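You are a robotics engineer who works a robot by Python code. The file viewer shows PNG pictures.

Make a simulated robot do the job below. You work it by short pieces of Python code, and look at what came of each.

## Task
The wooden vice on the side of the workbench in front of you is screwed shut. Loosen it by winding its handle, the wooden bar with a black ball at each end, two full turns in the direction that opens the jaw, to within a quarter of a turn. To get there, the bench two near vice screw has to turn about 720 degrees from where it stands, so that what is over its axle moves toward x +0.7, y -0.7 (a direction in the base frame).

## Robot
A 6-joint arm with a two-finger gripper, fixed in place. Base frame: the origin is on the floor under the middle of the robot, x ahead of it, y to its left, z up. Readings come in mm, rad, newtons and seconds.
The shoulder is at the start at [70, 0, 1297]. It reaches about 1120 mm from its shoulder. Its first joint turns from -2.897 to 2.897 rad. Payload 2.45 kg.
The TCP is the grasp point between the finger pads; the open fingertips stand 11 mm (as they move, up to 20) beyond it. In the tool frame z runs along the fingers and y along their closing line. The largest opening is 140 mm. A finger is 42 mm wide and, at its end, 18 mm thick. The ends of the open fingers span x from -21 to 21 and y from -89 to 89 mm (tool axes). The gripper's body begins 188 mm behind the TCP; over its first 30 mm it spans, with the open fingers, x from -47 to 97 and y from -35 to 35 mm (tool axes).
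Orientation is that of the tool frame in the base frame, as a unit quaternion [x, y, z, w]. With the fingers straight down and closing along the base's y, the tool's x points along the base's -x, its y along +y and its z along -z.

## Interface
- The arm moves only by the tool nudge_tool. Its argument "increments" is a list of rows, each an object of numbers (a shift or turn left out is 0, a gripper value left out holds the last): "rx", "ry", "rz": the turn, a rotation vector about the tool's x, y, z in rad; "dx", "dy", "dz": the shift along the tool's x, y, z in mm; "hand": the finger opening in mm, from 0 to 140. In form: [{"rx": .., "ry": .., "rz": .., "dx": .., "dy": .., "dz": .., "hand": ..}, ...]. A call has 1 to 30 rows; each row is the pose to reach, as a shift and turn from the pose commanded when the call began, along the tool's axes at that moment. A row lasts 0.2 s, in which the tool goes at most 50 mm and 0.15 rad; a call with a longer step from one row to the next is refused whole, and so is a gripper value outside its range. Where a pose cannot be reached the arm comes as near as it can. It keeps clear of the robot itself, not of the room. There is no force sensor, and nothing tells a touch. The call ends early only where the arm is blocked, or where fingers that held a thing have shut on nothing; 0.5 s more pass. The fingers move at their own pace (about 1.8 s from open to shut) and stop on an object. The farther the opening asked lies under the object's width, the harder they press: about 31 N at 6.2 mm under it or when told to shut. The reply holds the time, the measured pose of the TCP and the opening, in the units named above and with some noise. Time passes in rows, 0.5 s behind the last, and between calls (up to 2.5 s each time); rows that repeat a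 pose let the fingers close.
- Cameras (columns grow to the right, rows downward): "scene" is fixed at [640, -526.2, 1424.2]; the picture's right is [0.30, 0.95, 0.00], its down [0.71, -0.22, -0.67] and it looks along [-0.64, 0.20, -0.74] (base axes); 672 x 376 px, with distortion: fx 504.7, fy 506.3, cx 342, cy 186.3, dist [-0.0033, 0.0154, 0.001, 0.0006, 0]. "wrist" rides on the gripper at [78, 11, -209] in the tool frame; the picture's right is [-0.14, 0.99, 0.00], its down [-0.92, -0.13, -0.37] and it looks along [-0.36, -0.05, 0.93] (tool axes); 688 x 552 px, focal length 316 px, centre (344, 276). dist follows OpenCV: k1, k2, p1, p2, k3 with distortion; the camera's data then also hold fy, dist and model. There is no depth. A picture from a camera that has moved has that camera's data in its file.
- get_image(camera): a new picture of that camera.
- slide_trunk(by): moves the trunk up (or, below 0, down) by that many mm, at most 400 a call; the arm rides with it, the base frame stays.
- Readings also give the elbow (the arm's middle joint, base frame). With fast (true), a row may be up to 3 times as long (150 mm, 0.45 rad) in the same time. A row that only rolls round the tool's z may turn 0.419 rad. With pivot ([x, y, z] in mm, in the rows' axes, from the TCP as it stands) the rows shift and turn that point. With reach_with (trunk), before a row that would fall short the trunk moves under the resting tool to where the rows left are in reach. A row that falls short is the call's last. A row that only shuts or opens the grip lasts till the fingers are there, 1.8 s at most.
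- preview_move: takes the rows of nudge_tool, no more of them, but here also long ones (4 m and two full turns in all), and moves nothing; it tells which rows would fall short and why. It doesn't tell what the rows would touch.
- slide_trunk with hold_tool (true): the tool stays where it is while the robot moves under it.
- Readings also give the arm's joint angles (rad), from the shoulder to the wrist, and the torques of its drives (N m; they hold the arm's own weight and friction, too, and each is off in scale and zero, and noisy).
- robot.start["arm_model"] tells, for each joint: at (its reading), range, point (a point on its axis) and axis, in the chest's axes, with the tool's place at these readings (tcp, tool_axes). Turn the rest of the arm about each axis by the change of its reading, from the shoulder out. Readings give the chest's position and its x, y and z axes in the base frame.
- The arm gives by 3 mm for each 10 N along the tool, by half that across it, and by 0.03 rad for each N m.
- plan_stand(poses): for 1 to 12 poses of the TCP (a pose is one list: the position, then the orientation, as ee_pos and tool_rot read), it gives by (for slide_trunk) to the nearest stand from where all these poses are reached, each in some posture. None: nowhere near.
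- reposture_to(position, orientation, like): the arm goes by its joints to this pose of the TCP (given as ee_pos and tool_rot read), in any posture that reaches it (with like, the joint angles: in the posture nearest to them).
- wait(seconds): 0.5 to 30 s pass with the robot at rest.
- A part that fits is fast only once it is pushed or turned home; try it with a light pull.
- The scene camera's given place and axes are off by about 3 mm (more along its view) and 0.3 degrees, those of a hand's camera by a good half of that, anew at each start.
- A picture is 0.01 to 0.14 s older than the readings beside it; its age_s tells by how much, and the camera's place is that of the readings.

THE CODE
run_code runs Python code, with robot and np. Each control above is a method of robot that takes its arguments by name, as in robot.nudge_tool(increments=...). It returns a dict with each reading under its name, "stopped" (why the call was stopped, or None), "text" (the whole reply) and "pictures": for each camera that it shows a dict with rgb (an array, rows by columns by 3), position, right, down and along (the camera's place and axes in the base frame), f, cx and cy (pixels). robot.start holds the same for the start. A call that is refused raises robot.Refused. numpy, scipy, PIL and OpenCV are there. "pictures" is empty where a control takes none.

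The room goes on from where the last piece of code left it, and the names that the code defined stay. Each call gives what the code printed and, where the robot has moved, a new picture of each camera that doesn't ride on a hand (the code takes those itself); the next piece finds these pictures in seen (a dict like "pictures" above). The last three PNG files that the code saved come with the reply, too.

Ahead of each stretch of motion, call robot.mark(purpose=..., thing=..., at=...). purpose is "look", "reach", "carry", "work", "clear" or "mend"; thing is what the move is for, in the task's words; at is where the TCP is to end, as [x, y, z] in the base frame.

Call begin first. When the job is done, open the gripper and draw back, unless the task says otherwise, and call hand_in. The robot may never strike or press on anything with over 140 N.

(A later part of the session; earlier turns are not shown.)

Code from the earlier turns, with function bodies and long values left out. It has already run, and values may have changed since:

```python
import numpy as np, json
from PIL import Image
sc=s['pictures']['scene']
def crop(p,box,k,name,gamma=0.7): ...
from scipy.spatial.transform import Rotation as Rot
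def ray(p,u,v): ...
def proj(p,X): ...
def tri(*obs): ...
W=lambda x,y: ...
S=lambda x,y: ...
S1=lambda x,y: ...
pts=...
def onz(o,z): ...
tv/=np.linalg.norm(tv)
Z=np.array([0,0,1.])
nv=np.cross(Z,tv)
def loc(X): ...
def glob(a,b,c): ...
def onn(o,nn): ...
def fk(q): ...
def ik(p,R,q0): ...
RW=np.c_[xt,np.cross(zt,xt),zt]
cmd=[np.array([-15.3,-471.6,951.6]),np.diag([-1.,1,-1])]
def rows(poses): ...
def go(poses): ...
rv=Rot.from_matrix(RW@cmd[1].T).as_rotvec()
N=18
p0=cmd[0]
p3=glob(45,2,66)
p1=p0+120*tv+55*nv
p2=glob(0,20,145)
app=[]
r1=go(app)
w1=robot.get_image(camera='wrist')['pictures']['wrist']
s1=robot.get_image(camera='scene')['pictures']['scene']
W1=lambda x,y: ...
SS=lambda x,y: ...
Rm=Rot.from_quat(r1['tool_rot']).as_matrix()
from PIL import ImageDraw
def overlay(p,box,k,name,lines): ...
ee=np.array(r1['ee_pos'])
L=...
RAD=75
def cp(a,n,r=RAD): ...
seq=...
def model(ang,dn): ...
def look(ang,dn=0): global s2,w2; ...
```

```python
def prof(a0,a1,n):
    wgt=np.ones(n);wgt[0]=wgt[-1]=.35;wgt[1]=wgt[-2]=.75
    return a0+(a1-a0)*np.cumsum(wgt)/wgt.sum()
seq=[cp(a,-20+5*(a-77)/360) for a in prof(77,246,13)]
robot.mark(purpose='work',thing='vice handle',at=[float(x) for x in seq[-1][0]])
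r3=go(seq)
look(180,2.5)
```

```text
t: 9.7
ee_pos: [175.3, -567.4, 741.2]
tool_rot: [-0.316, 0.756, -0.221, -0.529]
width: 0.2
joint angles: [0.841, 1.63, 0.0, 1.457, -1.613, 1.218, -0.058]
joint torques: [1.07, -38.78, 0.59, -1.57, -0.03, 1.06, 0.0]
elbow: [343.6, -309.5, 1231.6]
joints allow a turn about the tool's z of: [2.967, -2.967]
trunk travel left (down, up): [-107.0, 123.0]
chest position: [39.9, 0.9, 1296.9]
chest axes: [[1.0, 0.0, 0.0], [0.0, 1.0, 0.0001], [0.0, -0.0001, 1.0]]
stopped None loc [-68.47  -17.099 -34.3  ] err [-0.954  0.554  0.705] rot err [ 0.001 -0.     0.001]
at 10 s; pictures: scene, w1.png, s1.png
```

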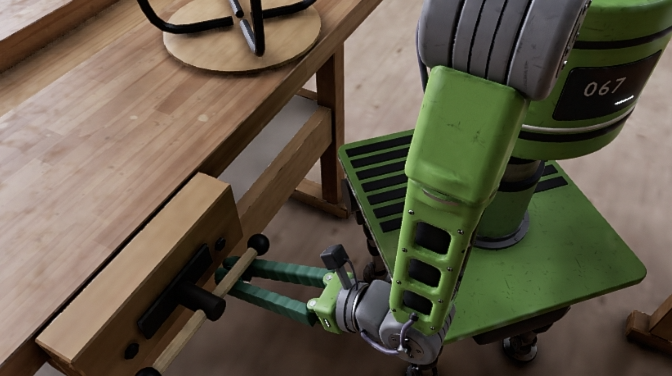

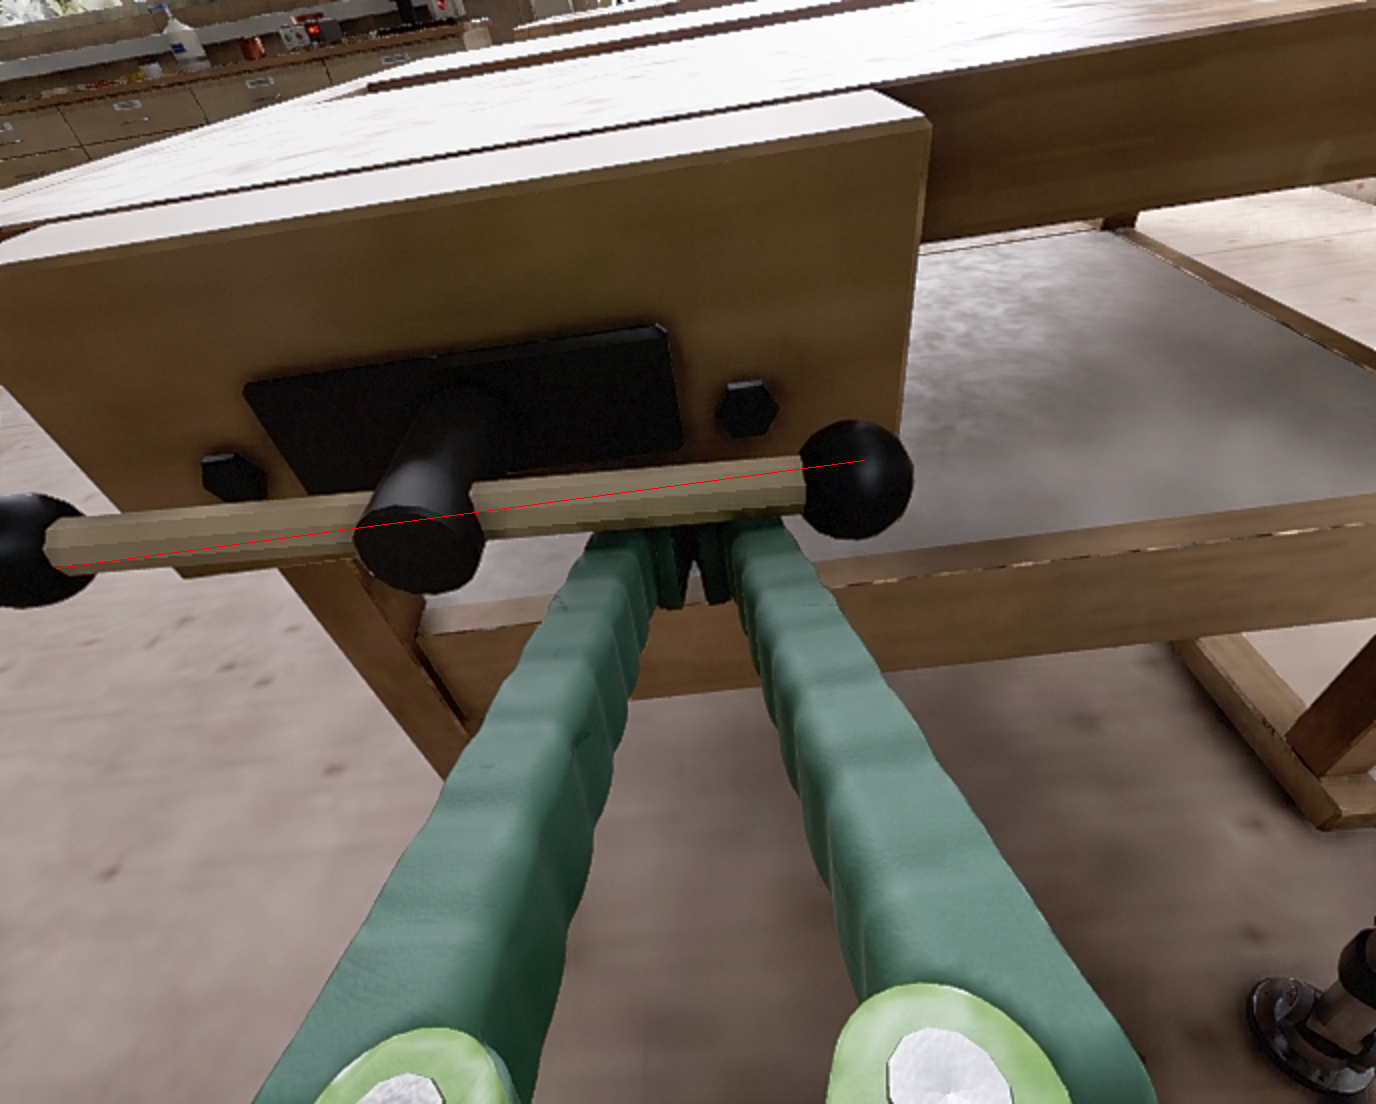

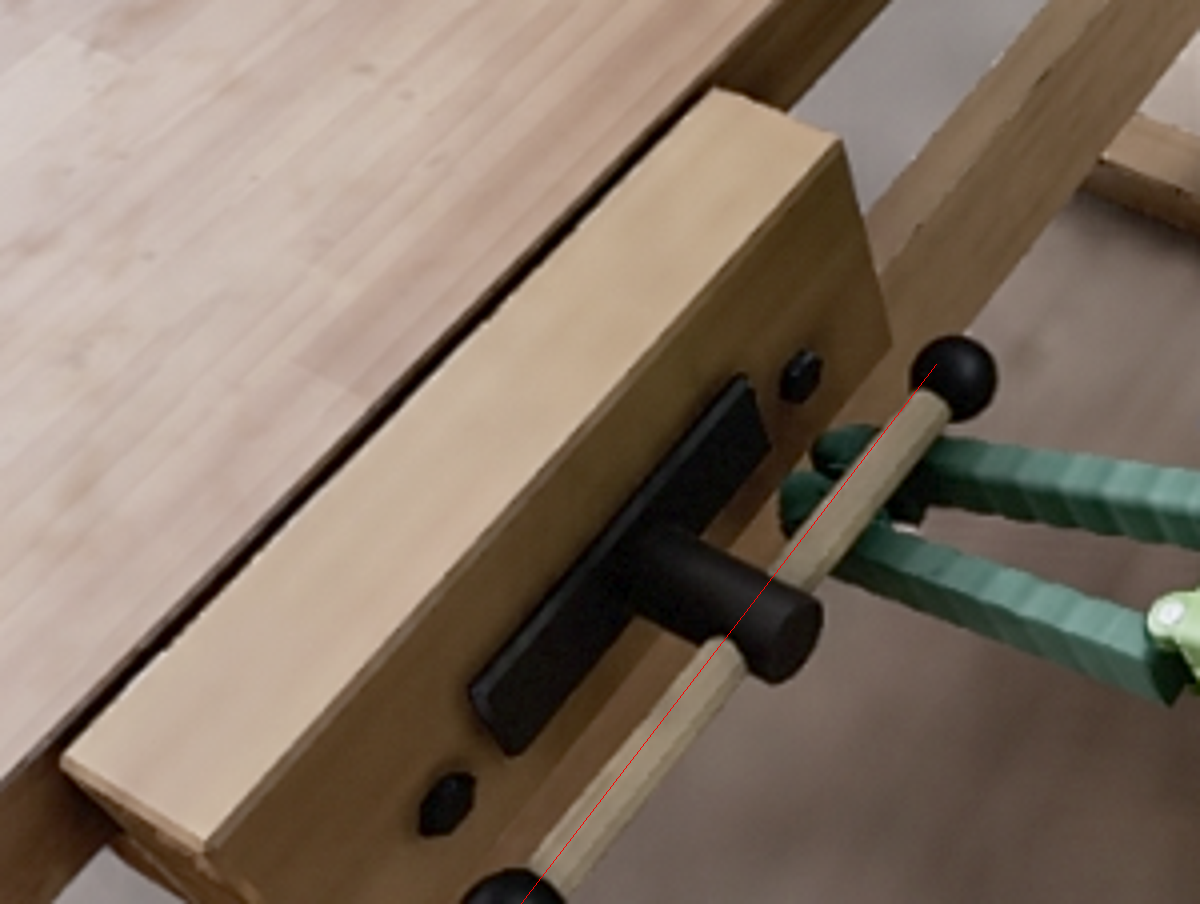

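```python
seq=[cp(a,-17.6+6*(a-246)/360) for a in prof(246,787,30)]
robot.mark(purpose='work',thing='vice handle',at=[float(x) for x in seq[-1][0]])
r4=go(seq)
look(720,12)
```

```text
t: 16.0
ee_pos: [281.0, -658.7, 800.4]
tool_rot: [-0.316, 0.756, -0.221, -0.529]
width: 0.2
joint angles: [0.813, 1.611, 0.0, 1.091, -1.445, 1.244, -0.468]
joint torques: [0.3, -43.36, 0.02, -4.83, -0.62, 0.62, 0.01]
elbow: [358.1, -304.8, 1241.1]
joints allow a turn about the tool's z of: [3.491, -2.443]
trunk travel left (down, up): [-107.0, 123.0]
chest position: [39.9, 1.0, 1296.9]
chest axes: [[1.0, 0.0, 0.0], [0.0, 1.0, 0.0], [0.0, 0.0, 1.0]]
stopped None loc [70.883 -7.663 24.9  ] err [0.845 0.92  0.095] rot err [ 0.001 -0.     0.001]
at 16 s; pictures: scene, w1.png, s1.png
```

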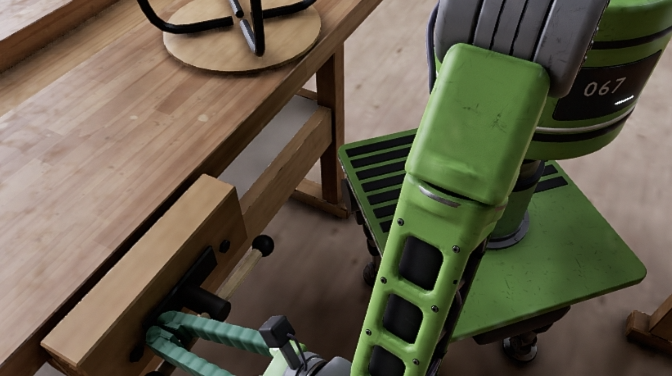

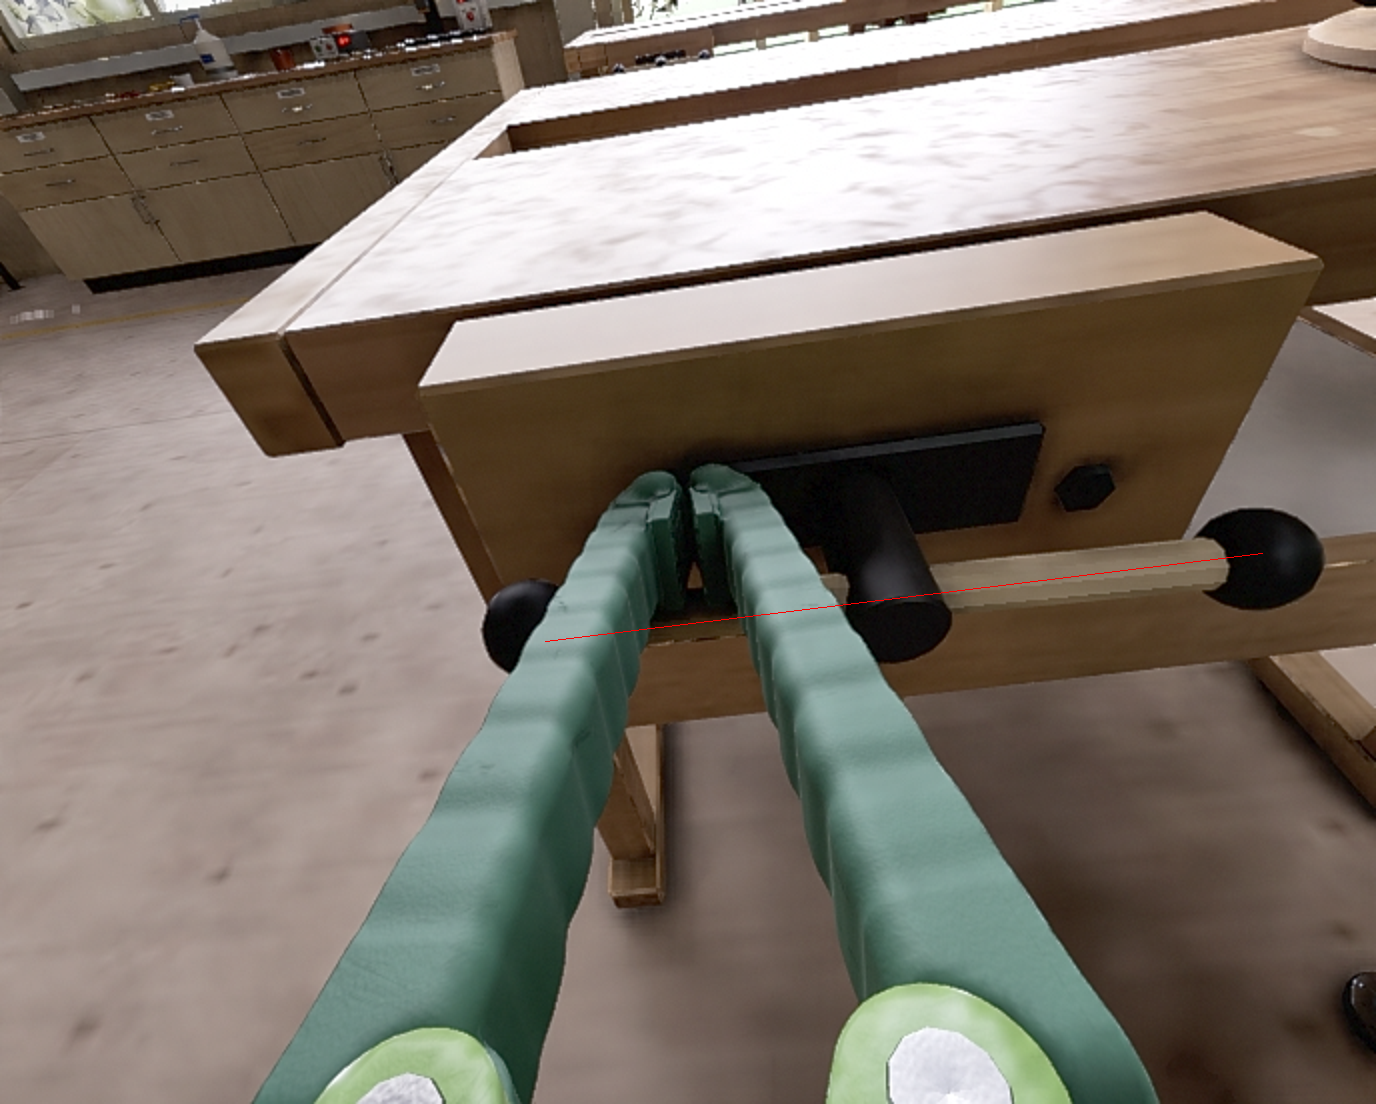

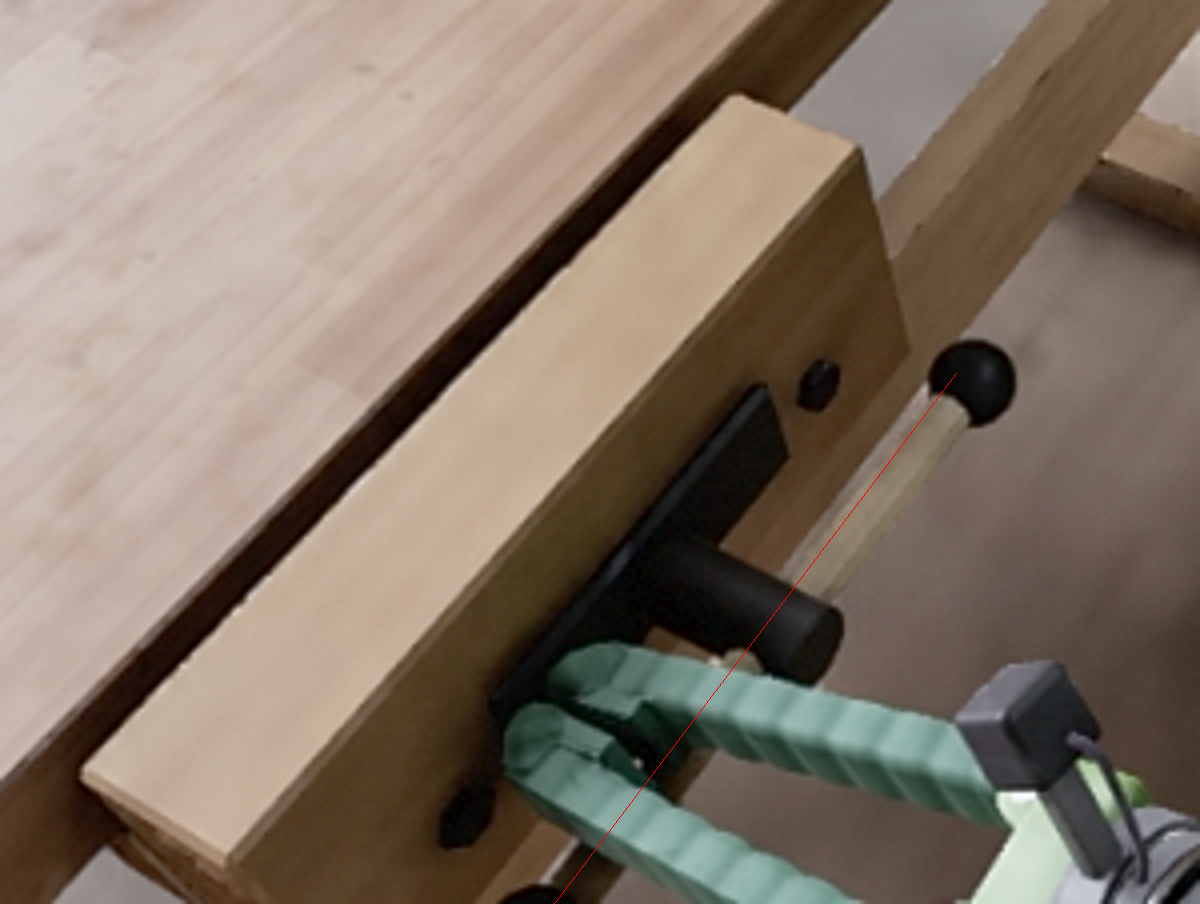

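```python
p0=cmd[0].copy();p2=p0+75*nv+135*Z-20*tv;p1=p0+70*Z+20*nv
seq=[]
for i in range(1,12):
    u=i/11;u=u*u*(3-2*u)
    seq.append(((1-u)**2*p0+2*u*(1-u)*p1+u*u*p2,RW,0 if i<4 else 140))
robot.mark(purpose='clear',thing='vice handle',at=[float(x) for x in p2])
r5=go(seq)
look(720,12)
a=onz((sc,20+833/4-.5,150+137/4-.5),845);b=onz((s2,20+859/4-.5,150+147/4-.5),845);print('jaw travel',loc(b)-loc(a))
```

```text
t: 18.7
ee_pos: [319.3, -589.9, 935.2]
tool_rot: [-0.316, 0.755, -0.22, -0.53]
width: 139.6
joint angles: [0.688, 1.267, 0.0, 1.473, -1.347, 1.288, -0.421]
joint torques: [0.08, -41.49, 0.81, -5.1, -0.45, 0.91, -0.16]
elbow: [386.2, -259.3, 1383.9]
joints allow a turn about the tool's z of: [3.316, -2.443]
trunk travel left (down, up): [-107.0, 123.0]
chest position: [39.9, 0.9, 1296.9]
chest axes: [[1.0, 0.0, 0.0], [0.0, 1.0, 0.0001], [0.0, -0.0001, 1.0]]
stopped None loc [ 49.722  68.183 159.7  ] err [-0.316  1.766 -0.105] rot err [0.001 0.003 0.   ]
jaw travel [-0.28  12.076  0.   ]
at 19 s; pictures: scene, w1.png, s1.png
```

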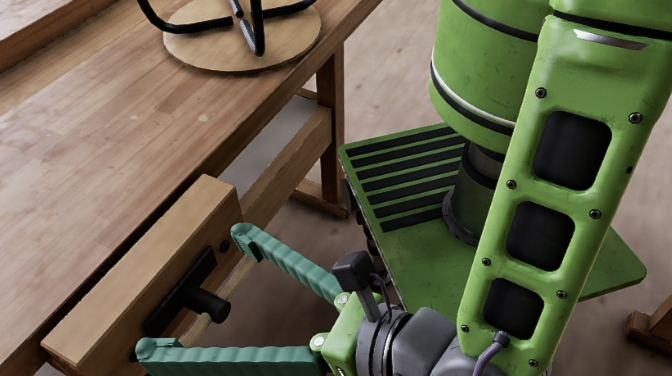

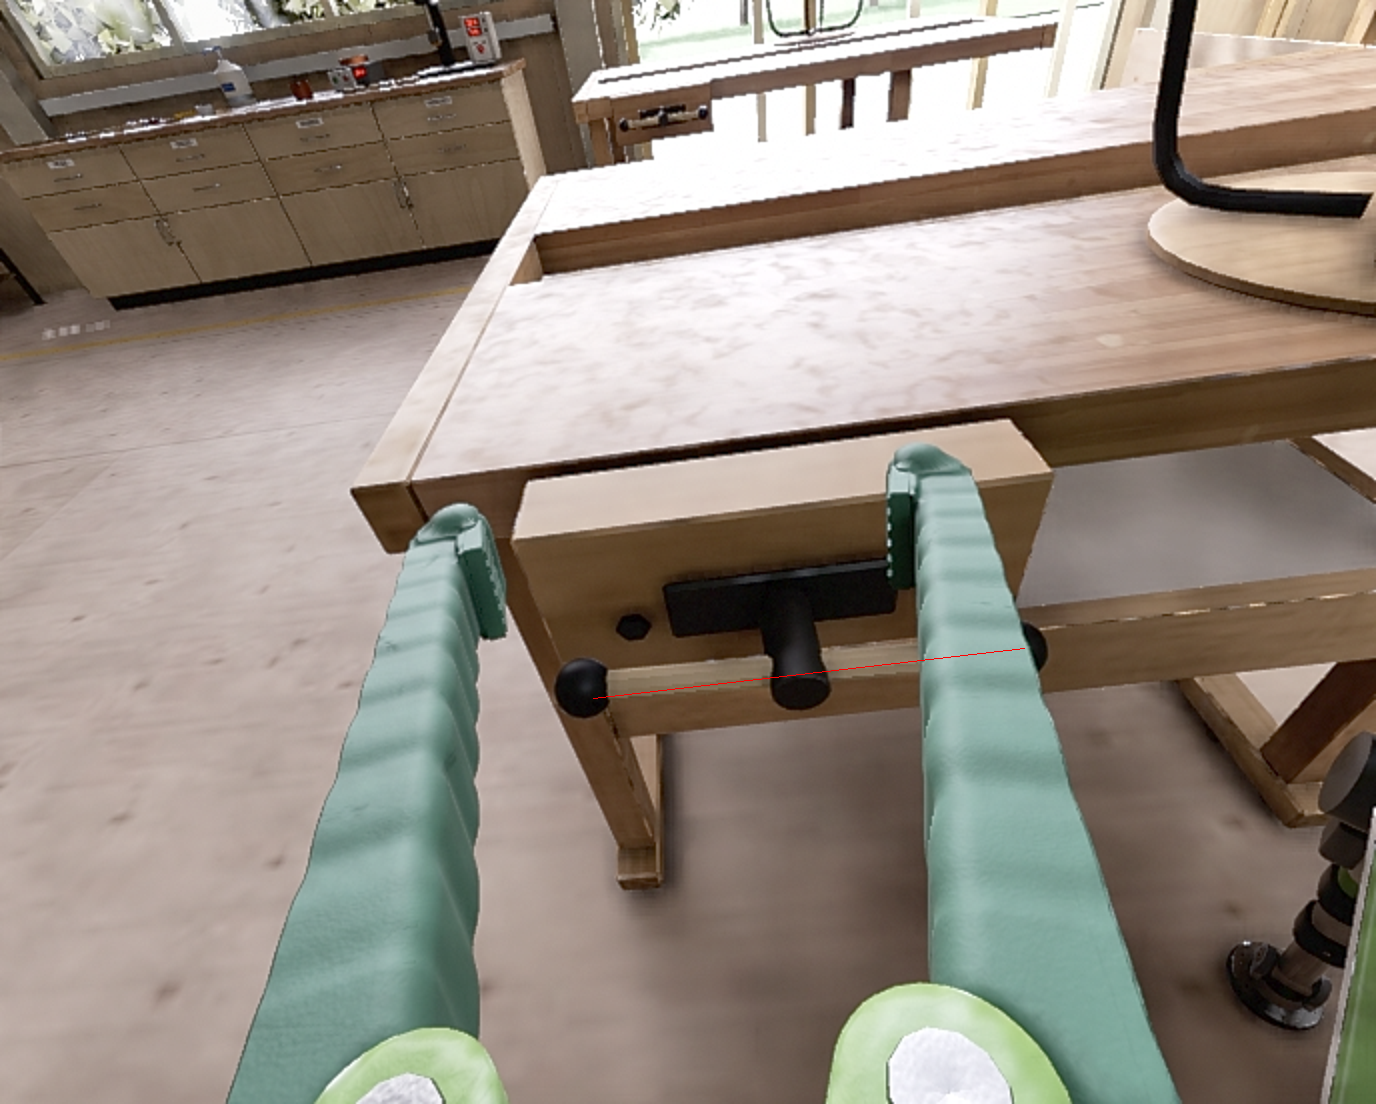

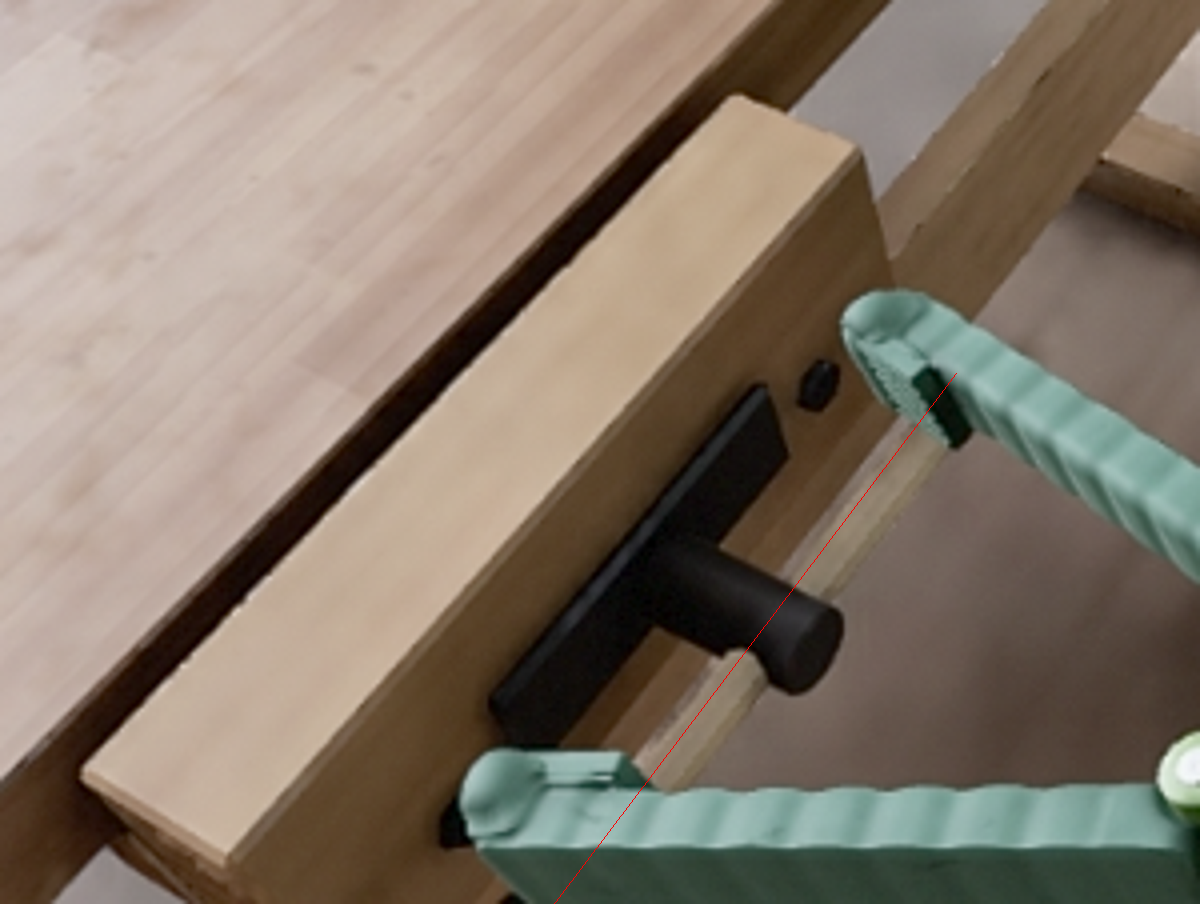

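Request:
hand_in()

```text
Handed in.
```

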